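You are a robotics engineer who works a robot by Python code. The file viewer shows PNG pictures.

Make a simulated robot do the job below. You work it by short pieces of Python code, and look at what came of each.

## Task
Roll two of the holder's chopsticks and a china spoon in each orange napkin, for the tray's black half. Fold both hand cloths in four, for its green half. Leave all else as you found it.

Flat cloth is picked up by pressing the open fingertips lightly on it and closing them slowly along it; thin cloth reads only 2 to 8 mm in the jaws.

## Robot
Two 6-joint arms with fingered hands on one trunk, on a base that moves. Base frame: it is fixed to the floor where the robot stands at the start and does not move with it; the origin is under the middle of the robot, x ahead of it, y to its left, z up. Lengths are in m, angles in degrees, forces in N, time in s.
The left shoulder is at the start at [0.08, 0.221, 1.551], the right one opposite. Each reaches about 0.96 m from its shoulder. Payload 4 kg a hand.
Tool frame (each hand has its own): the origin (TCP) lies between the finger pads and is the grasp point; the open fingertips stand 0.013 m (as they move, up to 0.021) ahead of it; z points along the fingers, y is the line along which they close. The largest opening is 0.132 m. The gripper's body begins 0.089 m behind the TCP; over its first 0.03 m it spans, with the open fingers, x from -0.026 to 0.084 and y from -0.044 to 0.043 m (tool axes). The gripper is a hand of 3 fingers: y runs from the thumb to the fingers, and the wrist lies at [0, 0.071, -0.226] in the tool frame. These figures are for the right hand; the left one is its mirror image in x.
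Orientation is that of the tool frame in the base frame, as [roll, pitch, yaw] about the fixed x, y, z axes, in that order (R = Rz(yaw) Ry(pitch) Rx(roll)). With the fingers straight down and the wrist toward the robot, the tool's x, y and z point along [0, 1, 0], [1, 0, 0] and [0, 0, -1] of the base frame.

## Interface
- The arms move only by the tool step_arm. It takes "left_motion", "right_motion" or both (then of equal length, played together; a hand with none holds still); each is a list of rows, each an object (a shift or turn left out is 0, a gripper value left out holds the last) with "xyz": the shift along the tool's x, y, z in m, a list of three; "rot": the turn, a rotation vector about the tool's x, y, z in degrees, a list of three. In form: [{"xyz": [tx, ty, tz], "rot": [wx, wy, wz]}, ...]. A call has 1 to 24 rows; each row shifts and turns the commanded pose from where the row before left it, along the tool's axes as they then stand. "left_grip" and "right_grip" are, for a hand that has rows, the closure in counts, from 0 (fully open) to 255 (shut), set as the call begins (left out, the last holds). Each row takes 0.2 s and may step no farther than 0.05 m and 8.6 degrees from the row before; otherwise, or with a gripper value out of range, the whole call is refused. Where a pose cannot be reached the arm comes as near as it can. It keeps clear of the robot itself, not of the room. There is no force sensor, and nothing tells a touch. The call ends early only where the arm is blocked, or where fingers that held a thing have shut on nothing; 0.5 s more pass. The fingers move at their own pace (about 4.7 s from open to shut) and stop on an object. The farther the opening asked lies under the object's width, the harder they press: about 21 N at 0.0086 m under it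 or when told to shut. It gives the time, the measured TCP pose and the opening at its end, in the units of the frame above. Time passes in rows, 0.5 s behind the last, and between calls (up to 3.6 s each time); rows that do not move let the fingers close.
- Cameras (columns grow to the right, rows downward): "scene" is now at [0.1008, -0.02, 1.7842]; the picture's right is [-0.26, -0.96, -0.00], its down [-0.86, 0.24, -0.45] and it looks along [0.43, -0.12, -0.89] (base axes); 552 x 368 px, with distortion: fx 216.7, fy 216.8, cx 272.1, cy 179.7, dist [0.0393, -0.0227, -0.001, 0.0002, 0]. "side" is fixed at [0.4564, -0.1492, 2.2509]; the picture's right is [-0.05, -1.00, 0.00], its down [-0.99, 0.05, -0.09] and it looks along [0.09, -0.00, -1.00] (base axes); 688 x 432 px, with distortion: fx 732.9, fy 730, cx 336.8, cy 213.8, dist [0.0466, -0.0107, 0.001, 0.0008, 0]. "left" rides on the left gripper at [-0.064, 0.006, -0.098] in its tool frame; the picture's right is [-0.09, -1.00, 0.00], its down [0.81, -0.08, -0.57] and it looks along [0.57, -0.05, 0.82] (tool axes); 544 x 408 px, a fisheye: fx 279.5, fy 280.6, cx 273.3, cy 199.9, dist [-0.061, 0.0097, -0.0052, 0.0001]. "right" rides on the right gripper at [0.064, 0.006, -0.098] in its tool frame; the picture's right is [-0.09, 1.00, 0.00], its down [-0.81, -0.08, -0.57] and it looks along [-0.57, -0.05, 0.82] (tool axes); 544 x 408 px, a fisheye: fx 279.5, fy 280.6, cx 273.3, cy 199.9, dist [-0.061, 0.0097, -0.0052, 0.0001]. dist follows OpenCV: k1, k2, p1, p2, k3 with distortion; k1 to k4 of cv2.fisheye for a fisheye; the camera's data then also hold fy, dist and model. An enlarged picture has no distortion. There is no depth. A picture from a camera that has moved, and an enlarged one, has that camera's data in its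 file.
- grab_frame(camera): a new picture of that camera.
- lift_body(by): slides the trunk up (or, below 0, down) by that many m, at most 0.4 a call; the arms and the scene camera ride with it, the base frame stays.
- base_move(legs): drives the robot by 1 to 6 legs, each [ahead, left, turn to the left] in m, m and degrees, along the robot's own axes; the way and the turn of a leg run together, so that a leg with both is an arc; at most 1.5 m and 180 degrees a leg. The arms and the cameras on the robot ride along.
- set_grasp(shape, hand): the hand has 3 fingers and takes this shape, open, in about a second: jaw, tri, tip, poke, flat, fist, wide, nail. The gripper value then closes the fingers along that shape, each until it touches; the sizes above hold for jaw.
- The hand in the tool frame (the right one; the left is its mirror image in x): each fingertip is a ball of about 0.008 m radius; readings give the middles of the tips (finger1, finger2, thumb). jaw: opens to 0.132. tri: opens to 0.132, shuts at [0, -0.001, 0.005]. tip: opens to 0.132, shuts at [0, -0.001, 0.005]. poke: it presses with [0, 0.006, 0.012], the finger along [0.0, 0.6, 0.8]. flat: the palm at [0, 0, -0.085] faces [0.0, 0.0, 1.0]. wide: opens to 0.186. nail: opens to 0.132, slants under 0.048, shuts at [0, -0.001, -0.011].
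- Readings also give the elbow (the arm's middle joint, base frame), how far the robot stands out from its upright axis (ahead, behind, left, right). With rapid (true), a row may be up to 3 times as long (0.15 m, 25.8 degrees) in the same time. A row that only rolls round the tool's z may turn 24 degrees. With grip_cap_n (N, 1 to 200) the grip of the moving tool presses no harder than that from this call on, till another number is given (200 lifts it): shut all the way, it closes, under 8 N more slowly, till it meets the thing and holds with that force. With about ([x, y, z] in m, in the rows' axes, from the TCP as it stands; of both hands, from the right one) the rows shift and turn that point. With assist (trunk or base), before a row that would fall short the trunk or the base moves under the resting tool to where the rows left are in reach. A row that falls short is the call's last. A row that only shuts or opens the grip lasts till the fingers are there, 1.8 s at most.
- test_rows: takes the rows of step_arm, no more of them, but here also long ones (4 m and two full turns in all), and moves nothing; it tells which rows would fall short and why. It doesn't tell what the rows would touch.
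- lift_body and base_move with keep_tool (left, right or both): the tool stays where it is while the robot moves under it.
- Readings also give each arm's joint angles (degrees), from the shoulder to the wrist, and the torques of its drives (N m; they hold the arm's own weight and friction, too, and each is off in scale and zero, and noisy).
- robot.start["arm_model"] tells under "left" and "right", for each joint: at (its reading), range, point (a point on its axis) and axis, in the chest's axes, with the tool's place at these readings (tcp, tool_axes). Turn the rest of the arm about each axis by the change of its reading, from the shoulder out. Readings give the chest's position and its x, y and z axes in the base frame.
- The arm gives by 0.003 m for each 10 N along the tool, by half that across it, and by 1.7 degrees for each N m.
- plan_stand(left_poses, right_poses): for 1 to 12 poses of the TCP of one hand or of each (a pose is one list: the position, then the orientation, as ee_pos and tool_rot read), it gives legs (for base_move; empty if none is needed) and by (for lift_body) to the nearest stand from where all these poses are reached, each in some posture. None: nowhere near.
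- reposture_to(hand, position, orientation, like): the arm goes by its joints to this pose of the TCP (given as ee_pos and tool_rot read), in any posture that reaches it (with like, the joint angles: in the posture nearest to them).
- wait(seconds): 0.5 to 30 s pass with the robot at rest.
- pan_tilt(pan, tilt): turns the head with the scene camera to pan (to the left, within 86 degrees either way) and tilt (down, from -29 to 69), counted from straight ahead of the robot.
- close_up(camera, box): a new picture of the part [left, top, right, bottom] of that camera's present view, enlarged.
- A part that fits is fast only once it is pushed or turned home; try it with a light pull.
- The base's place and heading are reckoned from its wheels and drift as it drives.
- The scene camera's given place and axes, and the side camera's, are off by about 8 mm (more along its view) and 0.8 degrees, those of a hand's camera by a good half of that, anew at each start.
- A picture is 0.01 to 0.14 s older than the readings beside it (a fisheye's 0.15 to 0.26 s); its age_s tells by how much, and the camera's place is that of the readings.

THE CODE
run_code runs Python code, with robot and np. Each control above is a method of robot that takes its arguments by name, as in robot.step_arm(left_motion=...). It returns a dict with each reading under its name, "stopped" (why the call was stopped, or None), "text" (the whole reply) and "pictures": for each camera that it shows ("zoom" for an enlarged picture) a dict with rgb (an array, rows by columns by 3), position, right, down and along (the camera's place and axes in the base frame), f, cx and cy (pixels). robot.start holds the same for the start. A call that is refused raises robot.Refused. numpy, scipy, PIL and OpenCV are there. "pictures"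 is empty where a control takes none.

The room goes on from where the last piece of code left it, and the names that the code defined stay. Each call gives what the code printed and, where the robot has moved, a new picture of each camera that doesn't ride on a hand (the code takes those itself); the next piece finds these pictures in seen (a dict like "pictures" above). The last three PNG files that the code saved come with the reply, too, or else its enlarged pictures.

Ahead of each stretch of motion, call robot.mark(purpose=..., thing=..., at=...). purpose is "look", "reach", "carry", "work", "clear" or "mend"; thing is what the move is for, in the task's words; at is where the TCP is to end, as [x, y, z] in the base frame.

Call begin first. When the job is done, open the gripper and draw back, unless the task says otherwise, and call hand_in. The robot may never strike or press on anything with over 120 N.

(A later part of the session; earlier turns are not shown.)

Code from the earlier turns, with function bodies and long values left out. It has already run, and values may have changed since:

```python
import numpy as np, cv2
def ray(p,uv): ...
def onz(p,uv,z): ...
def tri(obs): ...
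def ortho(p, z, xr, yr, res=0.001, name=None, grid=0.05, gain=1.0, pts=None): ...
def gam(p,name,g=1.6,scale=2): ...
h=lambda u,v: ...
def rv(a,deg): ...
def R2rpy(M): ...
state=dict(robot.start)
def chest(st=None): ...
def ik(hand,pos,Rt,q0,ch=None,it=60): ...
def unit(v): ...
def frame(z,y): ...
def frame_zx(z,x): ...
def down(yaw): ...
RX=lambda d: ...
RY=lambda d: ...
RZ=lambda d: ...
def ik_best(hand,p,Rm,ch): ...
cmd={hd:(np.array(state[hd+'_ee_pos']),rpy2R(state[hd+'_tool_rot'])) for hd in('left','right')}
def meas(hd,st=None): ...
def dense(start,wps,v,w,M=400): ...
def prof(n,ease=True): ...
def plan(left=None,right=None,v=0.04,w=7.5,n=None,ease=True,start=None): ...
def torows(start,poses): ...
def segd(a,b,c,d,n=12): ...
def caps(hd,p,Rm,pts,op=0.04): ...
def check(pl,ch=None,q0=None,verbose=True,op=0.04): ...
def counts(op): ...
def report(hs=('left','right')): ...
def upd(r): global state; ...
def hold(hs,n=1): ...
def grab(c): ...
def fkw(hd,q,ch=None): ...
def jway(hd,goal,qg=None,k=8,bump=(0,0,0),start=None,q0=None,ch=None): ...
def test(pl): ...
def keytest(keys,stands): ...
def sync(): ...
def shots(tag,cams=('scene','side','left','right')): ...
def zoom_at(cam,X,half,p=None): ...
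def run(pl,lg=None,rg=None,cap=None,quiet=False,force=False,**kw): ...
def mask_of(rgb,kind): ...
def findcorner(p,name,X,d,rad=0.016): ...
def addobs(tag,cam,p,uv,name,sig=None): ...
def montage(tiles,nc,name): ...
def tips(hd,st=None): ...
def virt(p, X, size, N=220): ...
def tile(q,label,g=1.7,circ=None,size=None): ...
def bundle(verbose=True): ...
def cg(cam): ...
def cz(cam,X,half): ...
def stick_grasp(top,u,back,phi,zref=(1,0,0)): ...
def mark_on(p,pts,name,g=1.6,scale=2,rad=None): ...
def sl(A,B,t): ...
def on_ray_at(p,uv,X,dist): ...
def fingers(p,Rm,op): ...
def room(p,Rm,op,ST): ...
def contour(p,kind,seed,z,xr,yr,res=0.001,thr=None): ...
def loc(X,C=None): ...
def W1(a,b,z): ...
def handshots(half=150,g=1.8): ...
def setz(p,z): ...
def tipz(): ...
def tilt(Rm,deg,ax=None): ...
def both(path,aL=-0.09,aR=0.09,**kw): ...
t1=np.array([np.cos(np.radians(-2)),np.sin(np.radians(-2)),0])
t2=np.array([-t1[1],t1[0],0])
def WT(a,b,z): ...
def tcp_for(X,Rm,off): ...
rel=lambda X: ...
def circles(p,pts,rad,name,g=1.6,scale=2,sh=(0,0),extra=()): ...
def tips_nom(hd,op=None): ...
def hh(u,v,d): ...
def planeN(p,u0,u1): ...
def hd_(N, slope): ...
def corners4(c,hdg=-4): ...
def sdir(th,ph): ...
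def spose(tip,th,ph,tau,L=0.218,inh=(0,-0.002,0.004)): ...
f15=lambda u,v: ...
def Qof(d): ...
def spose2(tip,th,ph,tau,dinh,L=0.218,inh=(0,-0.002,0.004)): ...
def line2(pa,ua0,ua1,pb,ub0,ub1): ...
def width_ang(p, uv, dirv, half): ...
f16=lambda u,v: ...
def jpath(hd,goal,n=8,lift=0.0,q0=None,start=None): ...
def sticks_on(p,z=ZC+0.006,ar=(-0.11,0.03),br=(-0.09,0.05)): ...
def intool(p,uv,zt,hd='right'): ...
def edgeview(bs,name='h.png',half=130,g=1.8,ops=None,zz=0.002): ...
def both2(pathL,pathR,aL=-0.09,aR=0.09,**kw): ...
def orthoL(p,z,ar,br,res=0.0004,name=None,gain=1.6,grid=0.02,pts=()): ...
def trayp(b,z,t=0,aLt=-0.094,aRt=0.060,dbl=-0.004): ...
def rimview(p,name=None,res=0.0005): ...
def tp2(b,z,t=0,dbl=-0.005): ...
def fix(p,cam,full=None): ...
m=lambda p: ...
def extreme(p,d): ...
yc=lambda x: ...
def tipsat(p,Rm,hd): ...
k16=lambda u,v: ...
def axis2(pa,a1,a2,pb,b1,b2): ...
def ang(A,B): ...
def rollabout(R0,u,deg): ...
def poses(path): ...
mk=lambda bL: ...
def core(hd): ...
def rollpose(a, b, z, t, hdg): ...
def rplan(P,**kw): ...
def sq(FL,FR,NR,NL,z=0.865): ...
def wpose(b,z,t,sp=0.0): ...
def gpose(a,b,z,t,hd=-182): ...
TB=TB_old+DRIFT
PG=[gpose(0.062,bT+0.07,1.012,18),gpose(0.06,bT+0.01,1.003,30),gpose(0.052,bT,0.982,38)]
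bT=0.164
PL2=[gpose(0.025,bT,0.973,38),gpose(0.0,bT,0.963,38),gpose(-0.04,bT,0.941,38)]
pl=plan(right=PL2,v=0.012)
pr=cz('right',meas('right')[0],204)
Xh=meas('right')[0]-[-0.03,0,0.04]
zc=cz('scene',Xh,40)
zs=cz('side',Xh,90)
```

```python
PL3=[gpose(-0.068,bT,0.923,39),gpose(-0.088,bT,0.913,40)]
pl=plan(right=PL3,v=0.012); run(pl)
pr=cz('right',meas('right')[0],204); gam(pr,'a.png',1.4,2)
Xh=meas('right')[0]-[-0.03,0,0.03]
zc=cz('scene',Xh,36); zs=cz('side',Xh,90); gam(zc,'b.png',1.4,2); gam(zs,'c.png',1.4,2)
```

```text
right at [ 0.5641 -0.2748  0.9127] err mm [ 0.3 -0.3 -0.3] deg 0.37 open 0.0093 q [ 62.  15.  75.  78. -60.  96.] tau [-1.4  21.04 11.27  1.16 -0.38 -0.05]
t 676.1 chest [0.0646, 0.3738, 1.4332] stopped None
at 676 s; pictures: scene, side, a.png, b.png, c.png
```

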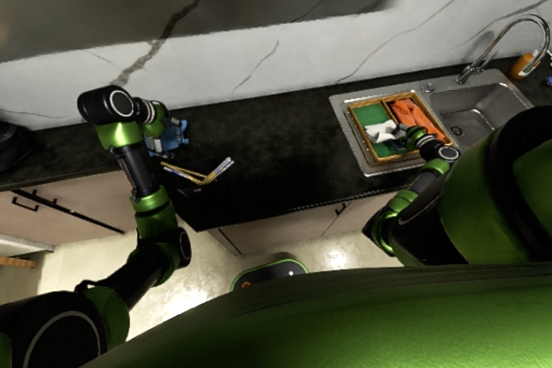

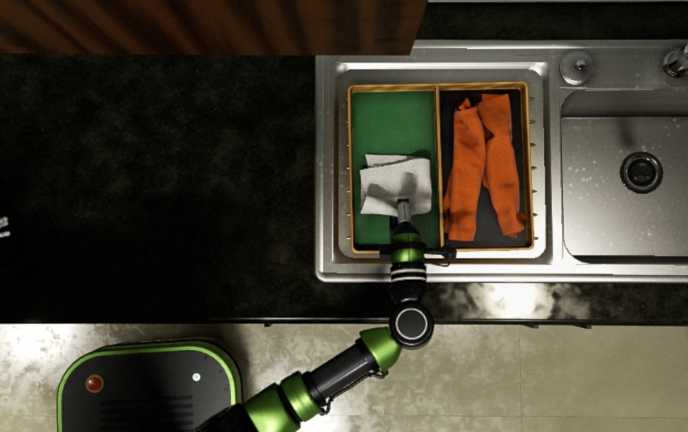

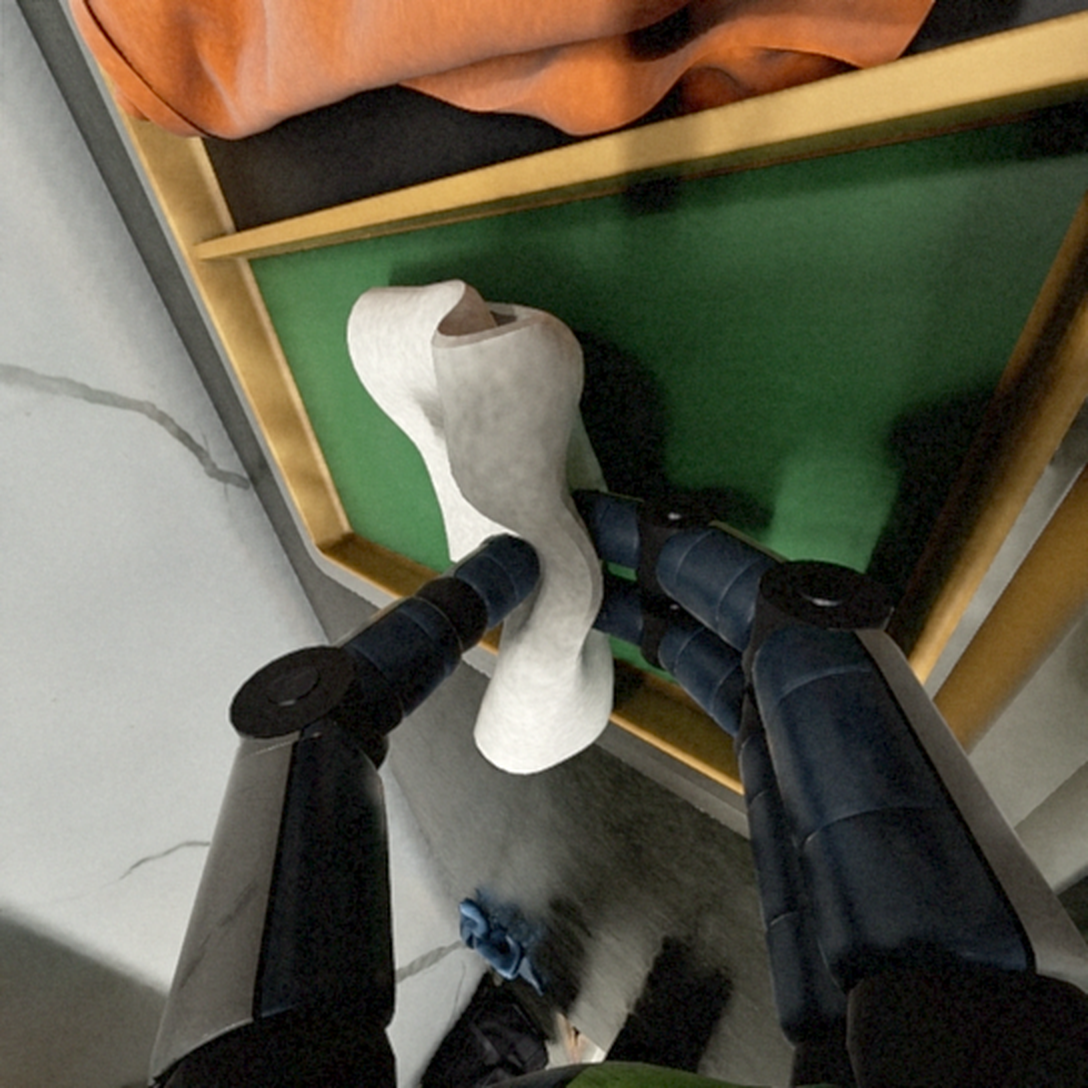

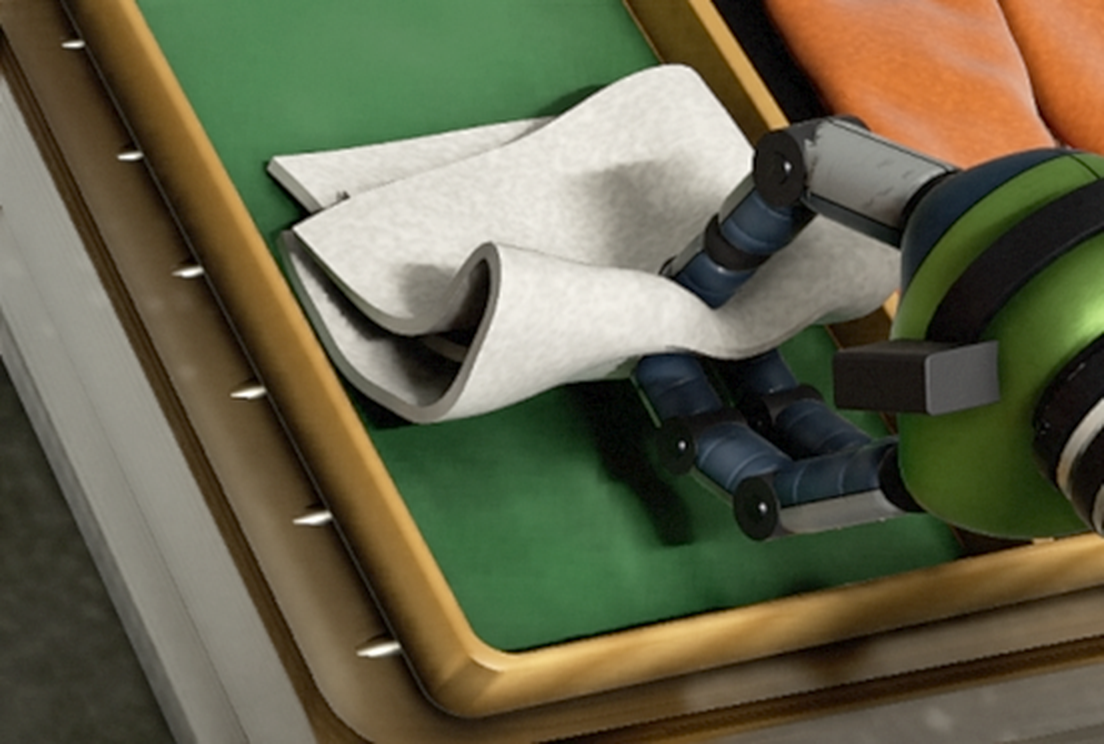

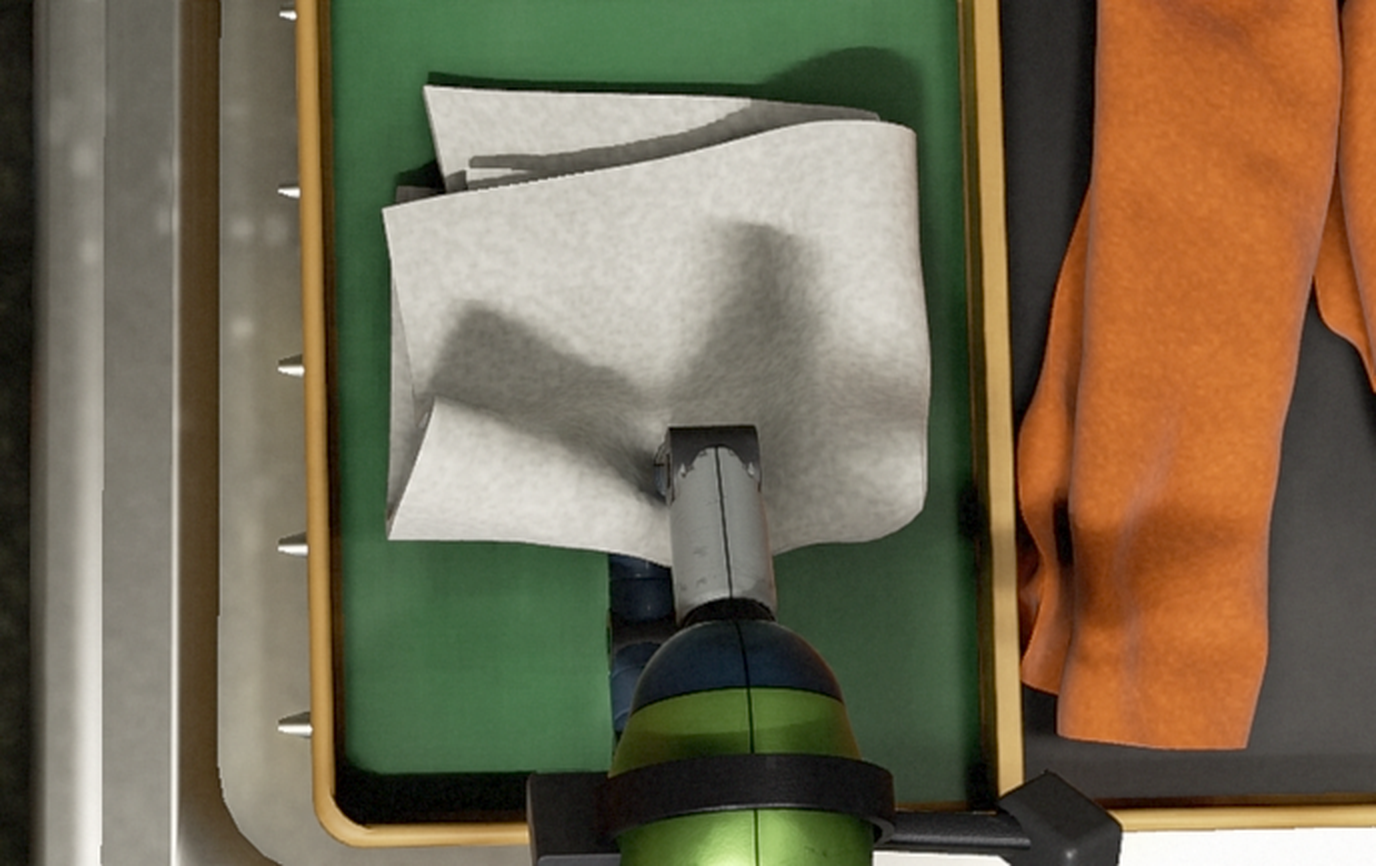

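```python
pm,Rm=meas('right')
def onplane(p,uv,X0,n):
    d=ray(p,uv)[0]; o=p['position']; return o+d*((X0-o)@n)/(d@n)
for uv in[(757,508),(678,445),(655,350)]:
    X=onplane(zc,h(*uv),pm-Rm[:,0]*0.022,Rm[:,0]); print(X,(X-pm)@Rm,(X-TB)@t1)
X=onplane(zc,h(778,168),pm-Rm[:,0]*0.011,Rm[:,0]); print(X,(X-pm)@Rm)
for uv in[(427,87),(385,208),(915,130),(388,540)]: X=onz(zs,h(*uv),0.872); print(X,(X-TB)@t1,(X-TB)@t2)
X=onz(zs,h(450,825),0.887); print('near rim inner',(X-TB)@t1)
```

```text
[ 0.5066876  -0.25059863  0.92441147] [-0.022       0.03739892 -0.04622087] -0.1458898939821791
[ 0.53685763 -0.25173522  0.91156912] [-0.022       0.02237295 -0.01705464] -0.11569857617949203
[ 0.56067015 -0.25266884  0.92235383] [-0.022      -0.0028514  -0.01013006] -0.09186797811943108
[ 0.57192444 -0.26420769  0.97867496] [-0.011      -0.04783331 -0.04601183]
[ 0.68337533 -0.22286385  0.872     ] 0.02972227371074116 0.2198073419070142
[ 0.65364692 -0.21071166  0.872     ] -0.0004121389966990197 0.23091461968390847
[ 0.66608062 -0.34335337  0.872     ] 0.01664311674637173 0.09878764705432012
[ 0.57106305 -0.20675071  0.872     ] -0.08308392931761156 0.23199102764580773
near rim inner -0.1541675061921133
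at 676 s; pictures: none, as the robot has not moved
```

```python
pl=plan(right=[gpose(-0.111,bT,0.906,45)],v=0.010); run(pl)
robot.mark(purpose='clear',thing='white hand cloth in the green half',at=WT(-0.15,bT,0.08).round(3).tolist())
pl=plan(right=[gpose(-0.134,bT,0.917,43)],n=6,ease=False); run(pl,rg=counts(0.042))
pr=cz('right',meas('right')[0],204); gam(pr,'a.png',1.4,2)
Xh=WT(-0.07,bT,0.01)
zc=cz('scene',Xh,36); zs=cz('side',Xh,90); gam(zc,'b.png',1.4,2); gam(zs,'c.png',1.4,2)
```

```text
right at [ 0.5404 -0.274   0.906 ] err mm [-0.4 -0.3  0. ] deg 0.28 open 0.0093 q [ 65.  13.  74.  86. -63.  89.] tau [-1.26 19.82 11.24  1.11 -0.46  0.03]
t 677.2 chest [0.0646, 0.3738, 1.4332] stopped None
right at [ 0.5178 -0.2733  0.9194] err mm [-0.  -0.4  2.4] deg 0.35 open 0.0453 q [ 67.  11.  79.  82. -66.  94.] tau [-9.900e-01  1.598e+01  8.710e+00 -1.000e-01 -3.600e-01  1.000e-02]
t 679.0 chest [0.064, 0.3746, 1.4333] stopped None
at 679 s; pictures: scene, side, a.png, b.png, c.png
```

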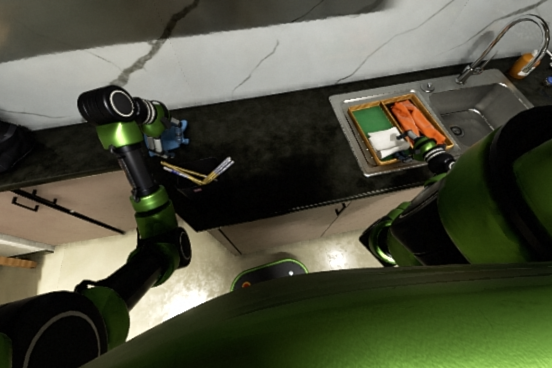

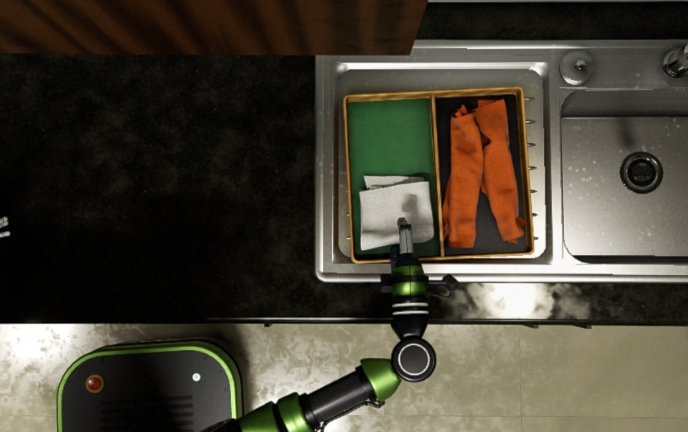

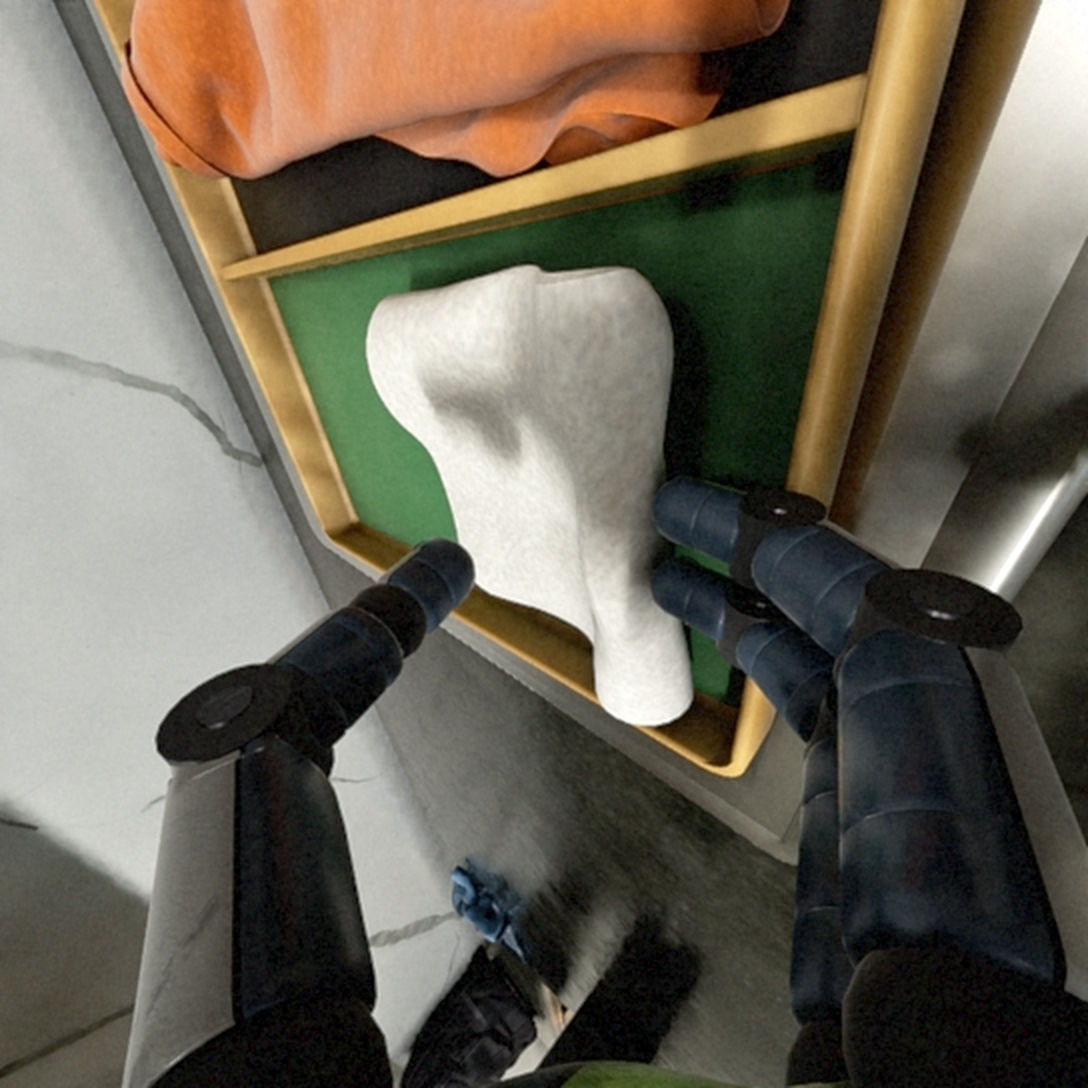

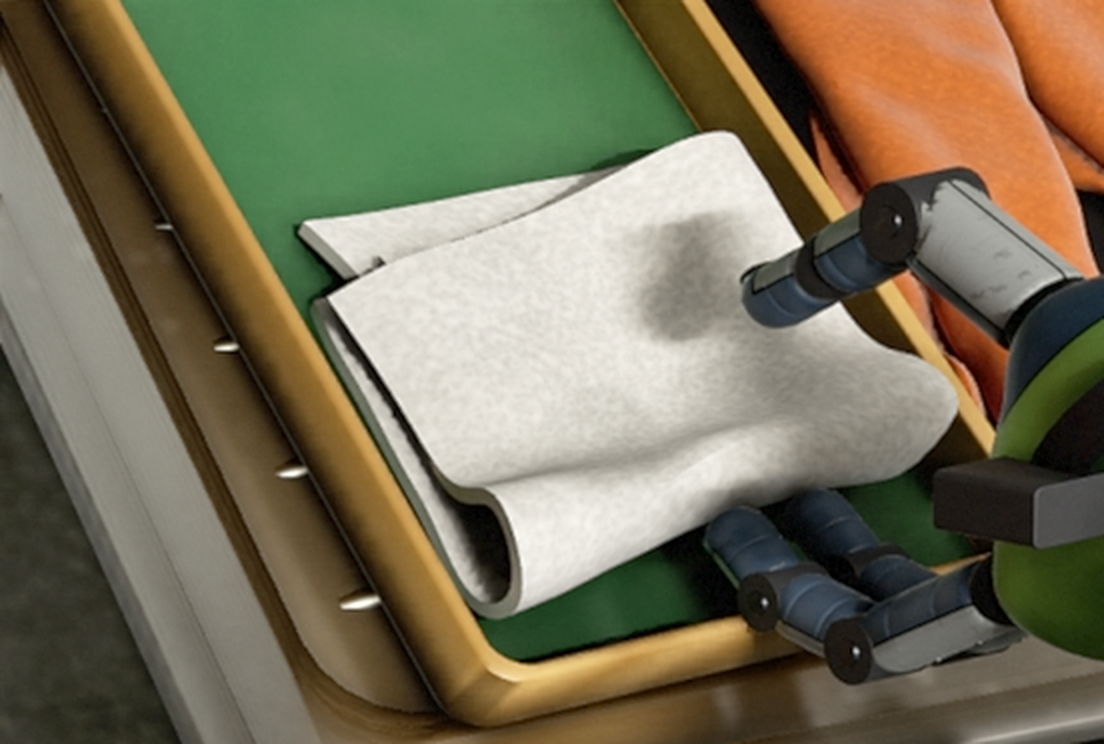

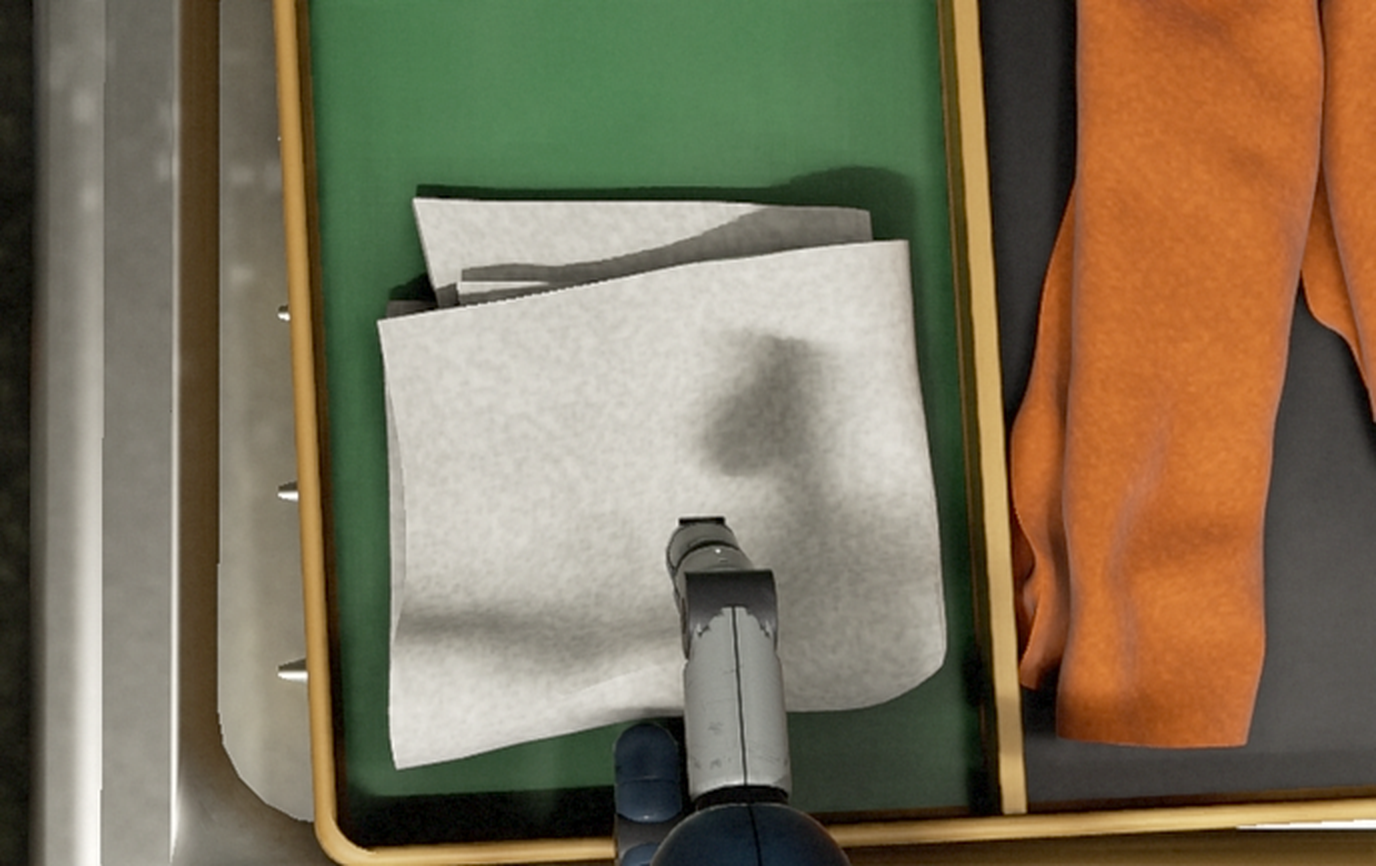

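```python
pR,QR=cmd['right']
pl=plan(right=[(pR+[-0.002,0,0.015],QR),(pR+[-0.012,0.004,0.05],rv(t2,4)@QR)],n=4); run(pl)
Xh=WT(-0.0,0.08,0.01)
zc=cz('scene',WT(-0.07,bT,0.01),36); zs=cz('side',Xh,135); gam(zc,'b.png',1.4,2)
rimview(zs,'a.png')
zb=cz('scene',[0.88,0.65,0.87],45); gam(zb,'c.png',1.4,2)
```

```text
right at [ 0.5051 -0.2698  0.9669] err mm [-0.7 -0.9 -0.1] deg 0.37 open 0.0431 q [ 68.  10.  91.  74. -69. 106.] tau [-1.07 18.88 10.86  1.17 -0.22 -0.03]
t 681.2 chest [0.0645, 0.374, 1.4332] stopped None
at 681 s; pictures: scene, side, b.png, a.png, c.png
```

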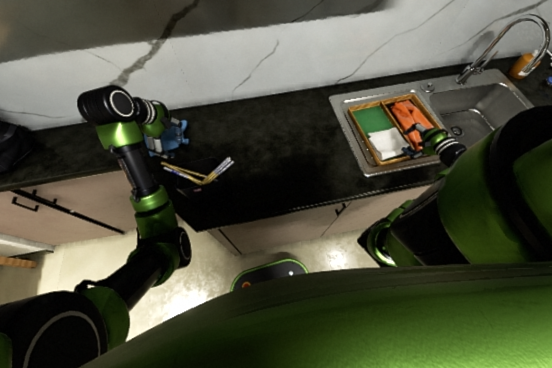

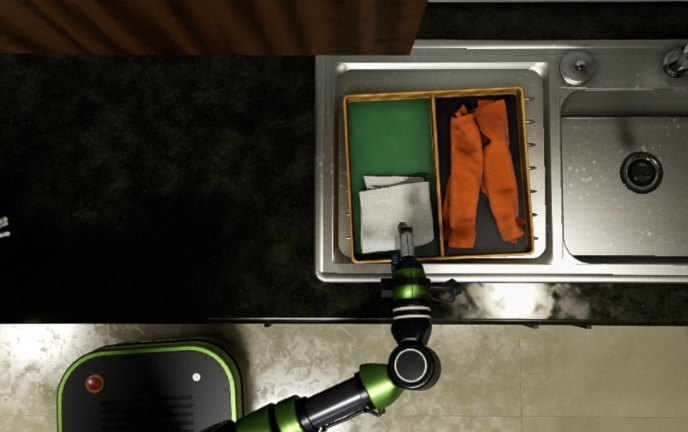

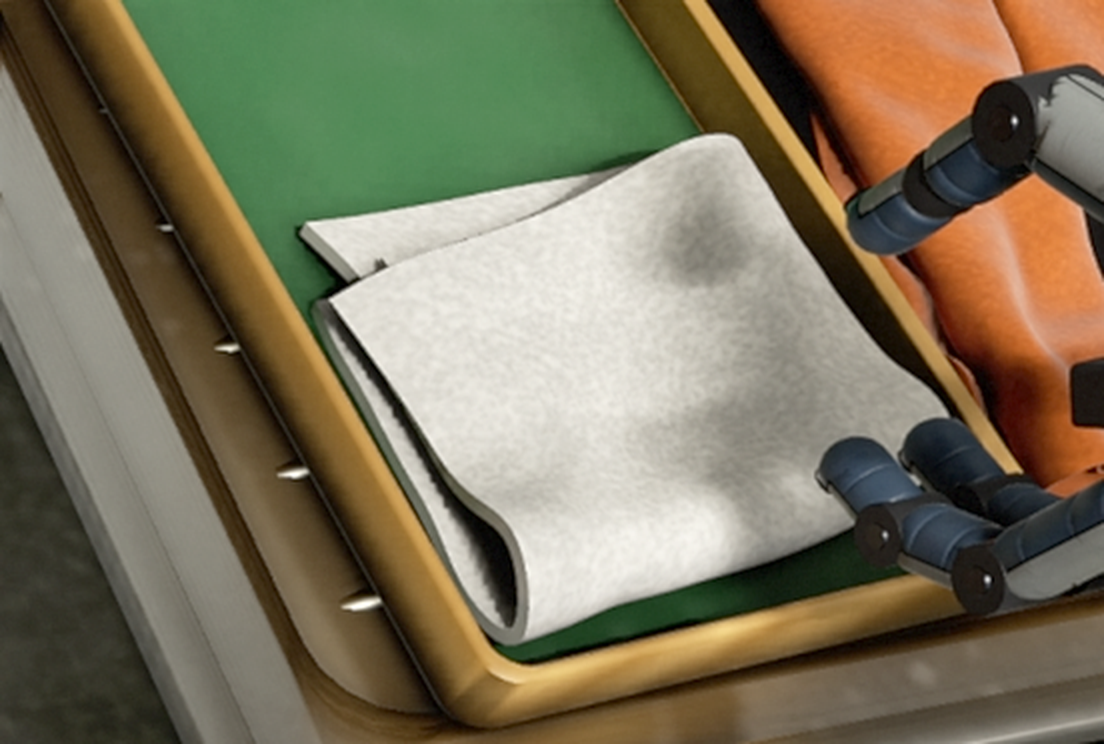

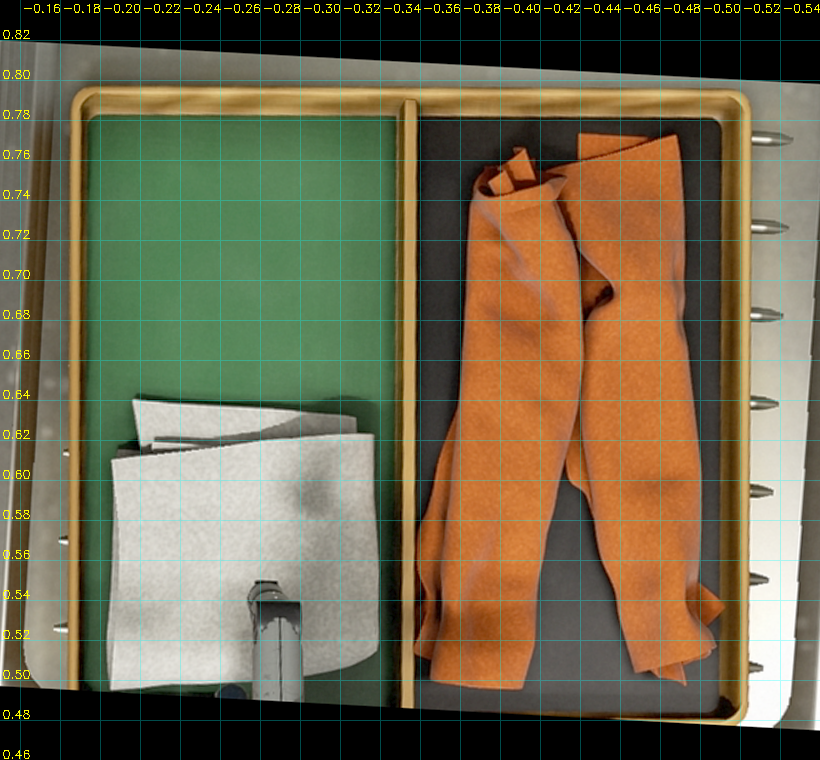

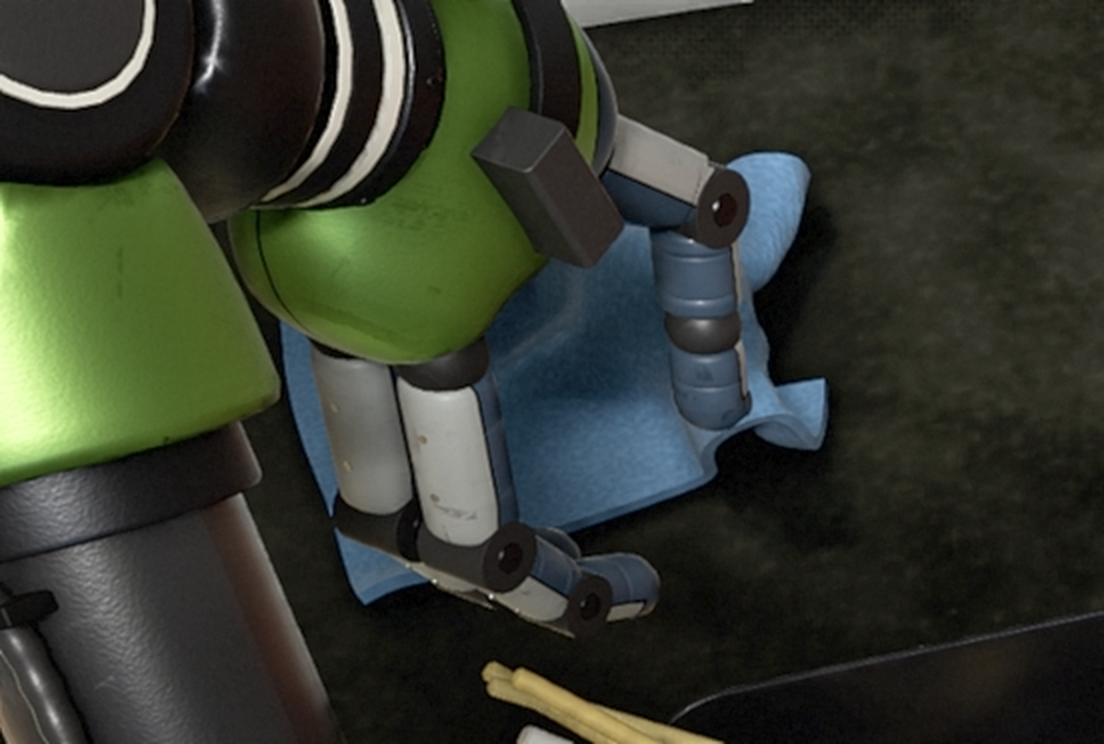

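```python
TB=np.array([0.633,-0.437,0.867]); t1=np.array([1.,0,0]); t2=np.array([0,1.,0])
ps=cg('scene'); gam(ps,'a.png',1.5,2.5)
ortho(ps,0.0,(-0.2,1.0),(0.2,1.6),res=0.002,gain=1.4,grid=0.1,name='b.png')
gam(cg('left'),'c.png',1.5,2)
```

```text
at 681 s; pictures: a.png, b.png, c.png
```

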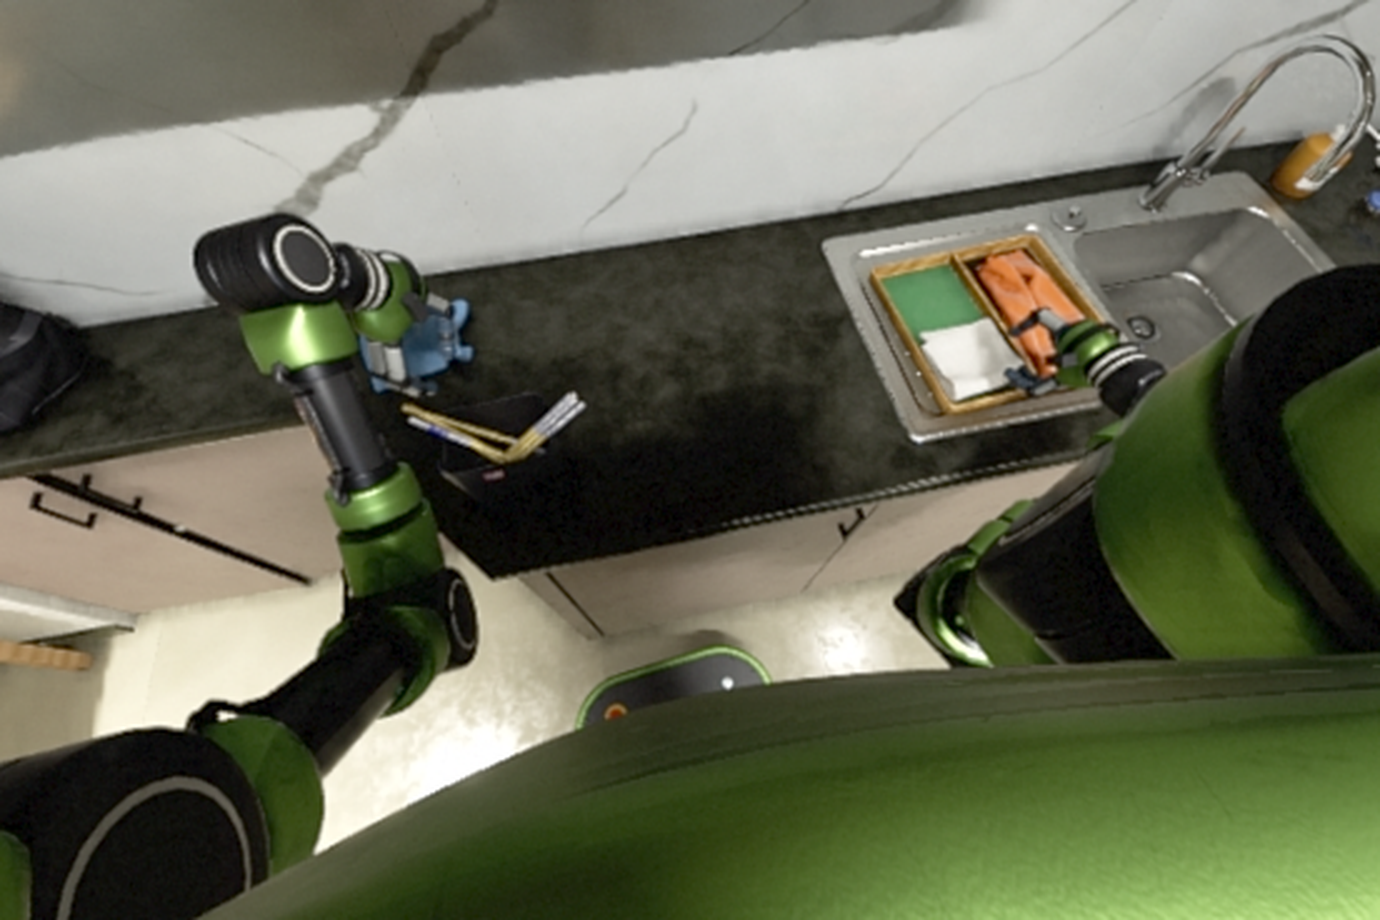

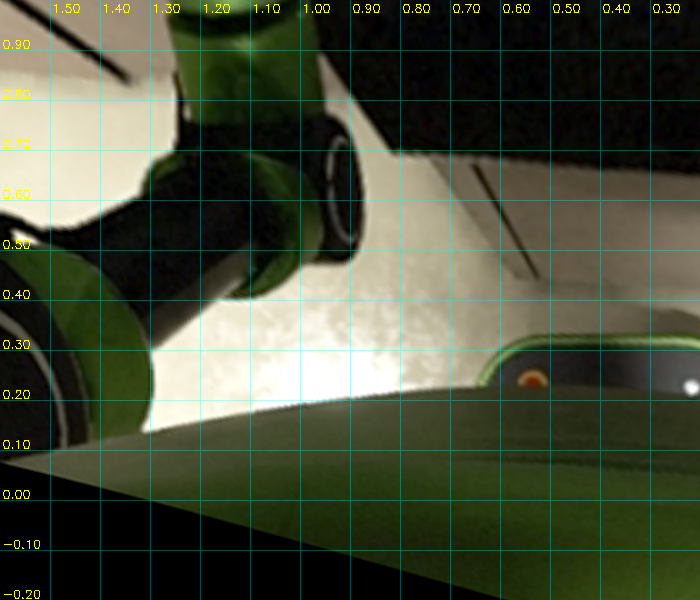

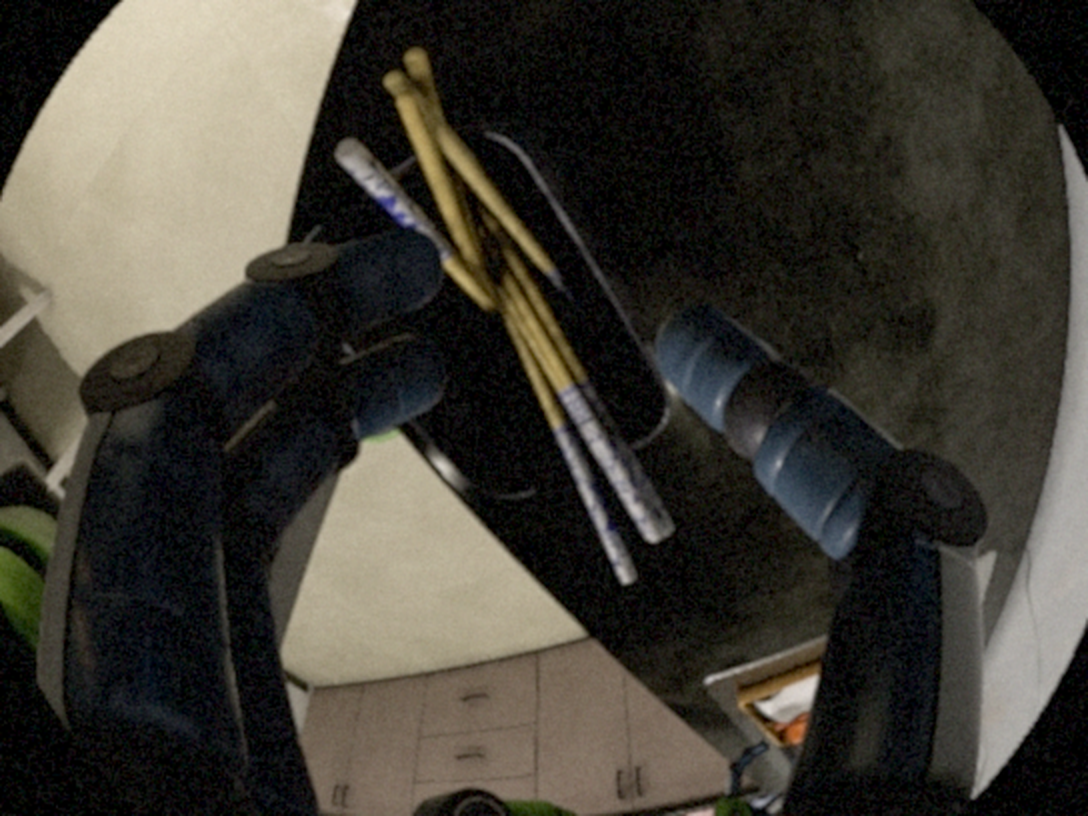

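```python
robot.mark(purpose='reach',thing='blue hand cloth, its two near corners',at=[0.80,0.56,0.90])
pR,QR=cmd['right']
goal=(np.array([0.69,0.17,1.06]),down(-125))
wr=[(np.array([0.55,-0.17,1.01]),sl(QR,goal[1],0.3)),(np.array([0.63,0.02,1.05]),sl(QR,goal[1],0.7)),goal]
pl=plan(right=wr); pl['left']=[cmd['left']]*len(pl['right']); qq=check(pl,op=0.04); del pl['left']
cp,cR=chest(); dB=np.array([0.013,0.25,0])
for s in np.linspace(0,1,6): check({'right':[(goal[0]+dB*s,goal[1])],'left':[(cmd['left'][0]+dB*s,cmd['left'][1])]},ch=(cp+dB*s,cR),q0=qq,op=0.05)
```

```text
right 15 rows; ik err 0.0000 0.0 qmin [   4.   10.   92.   34. -100.  108.] qmax [ 66.  28. 111.  72. -71. 134.] end [   4.   28.   97.   34. -100.  134.] dq 5.0
   near: {}
left 15 rows; ik err 0.0000 0.0 qmin [   1.   20.  117.   24. -103.  155.] qmax [   1.   20.  117.   24. -103.  155.] end [   1.   20.  117.   24. -103.  155.] dq 0.0
   near: {'cl': (0.05, 'fing', 14)}
   arm-arm 0.297 ('palm', 'palm', 14)
right 1 rows; ik err 0.0000 0.0 qmin [   4.   28.   97.   34. -100.  134.] qmax [   4.   28.   97.   34. -100.  134.] end [   4.   28.   97.   34. -100.  134.] dq 0
   near: {}
left 1 rows; ik err 0.0000 0.0 qmin [   1.   20.  117.   24. -103.  155.] qmax [   1.   20.  117.   24. -103.  155.] end [   1.   20.  117.   24. -103.  155.] dq 0
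   near: {'cl': (0.051, 'fing', 0)}
   arm-arm 0.297 ('palm', 'palm', 0)
right 1 rows; ik err 0.0000 0.0 qmin [   4.   28.   97.   34. -100.  134.] qmax [   4.   28.   97.   34. -100.  134.] end [   4.   28.   97.   34. -100.  134.] dq 0
   near: {}
left 1 rows; ik err 0.0000 0.0 qmin [   1.   20.  117.   24. -103.  155.] qmax [   1.   20.  117.   24. -103.  155.] end [   1.   20.  117.   24. -103.  155.] dq 0
   near: {'cl': (0.056, 'thumb', 0)}
   arm-arm 0.297 ('palm', 'palm', 0)
right 1 rows; ik err 0.0000 0.0 qmin [   4.   28.   97.   34. -100.  134.] qmax [   4.   28.   97.   34. -100.  134.] end [   4.   28.   97.   34. -100.  134.] dq 0
   near: {}
left 1 rows; ik err 0.0000 0.0 qmin [   1.   20.  117.   24. -103.  155.] qmax [   1.   20.  117.   24. -103.  155.] end [   1.   20.  117.   24. -103.  155.] dq 0
   near: {}
   arm-arm 0.297 ('palm', 'palm', 0)
right 1 rows; ik err 0.0000 0.0 qmin [   4.   28.   97.   34. -100.  134.] qmax [   4.   28.   97.   34. -100.  134.] end [   4.   28.   97.   34. -100.  134.] dq 0
   near: {}
left 1 rows; ik err 0.0000 0.0 qmin [   1.   20.  117.   24. -103.  155.] qmax [   1.   20.  117.   24. -103.  155.] end [   1.   20.  117.   24. -103.  155.] dq 0
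   near: {}
   arm-arm 0.297 ('palm', 'palm', 0)
right 1 rows; ik err 0.0000 0.0 qmin [   4.   28.   97.   34. -100.  134.] qmax [   4.   28.   97.   34. -100.  134.] end [   4.   28.   97.   34. -100.  134.] dq 0
   near: {}
left 1 rows; ik err 0.0000 0.0 qmin [   1.   20.  117.   24. -103.  155.] qmax [   1.   20.  117.   24. -103.  155.] end [   1.   20.  117.   24. -103.  155.] dq 0
   near: {}
   arm-arm 0.297 ('palm', 'palm', 0)
right 1 rows; ik err 0.0000 0.0 qmin [   4.   28.   97.   34. -100.  134.] qmax [   4.   28.   97.   34. -100.  134.] end [   4.   28.   97.   34. -100.  134.] dq 0
   near: {}
left 1 rows; ik err 0.0000 0.0 qmin [   1.   20.  117.   24. -103.  155.] qmax [   1.   20.  117.   24. -103.  155.] end [   1.   20.  117.   24. -103.  155.] dq 0
   near: {}
   arm-arm 0.297 ('palm', 'palm', 0)
at 681 s; pictures: none, as the robot has not moved
```

```python
run(pl,rg=counts(0.036))
XB=np.array([0.88,0.65,0.88])
zb1=cz('scene',XB,45); hr1=cg('right')
r=upd(robot.base_move(legs=[[0.0115,0.245,0]])); print(r['stopped'], state['robot x, y, heading']); sync(); report()
zb2=cz('scene',XB,45); gam(zb2,'a.png',1.3,2)
hr2=cg('right'); hl2=cg('left')
gam(hl2,'b.png',1.4,2); gam(hr2,'c.png',1.4,2)
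```

```text
right at [0.6897 0.1701 1.0607] err mm [-0.3  0.1  0.7] deg 0.24 open 0.0357 q [   4.   28.   98.   34. -100.  134.] tau [-8.900e-01  2.469e+01  9.660e+00  5.300e-01  1.900e-01 -1.000e-02]
t 685.0 chest [0.0659, 0.3752, 1.4332] stopped None
None [0.0721, 0.6199, -0.5]
left at [0.6346 0.8003 1.095 ] err mm [0. 0. 0.] deg 0.00 open 0.0409 q [   0.   20.  118.   24. -103.  155.] tau [-1.19 12.96  7.98  0.36  0.58  0.16]
right at [0.7009 0.4162 1.0604] err mm [0. 0. 0.] deg 0.00 open 0.0357 q [   4.   28.   98.   34. -100.  134.] tau [-1.320e+00  2.563e+01  9.640e+00  3.200e-01 -2.000e-02  2.000e-02]
t 687.4 chest [0.0772, 0.6242, 1.4332] stopped None
at 687 s; pictures: scene, side, a.png, b.png, c.png
```

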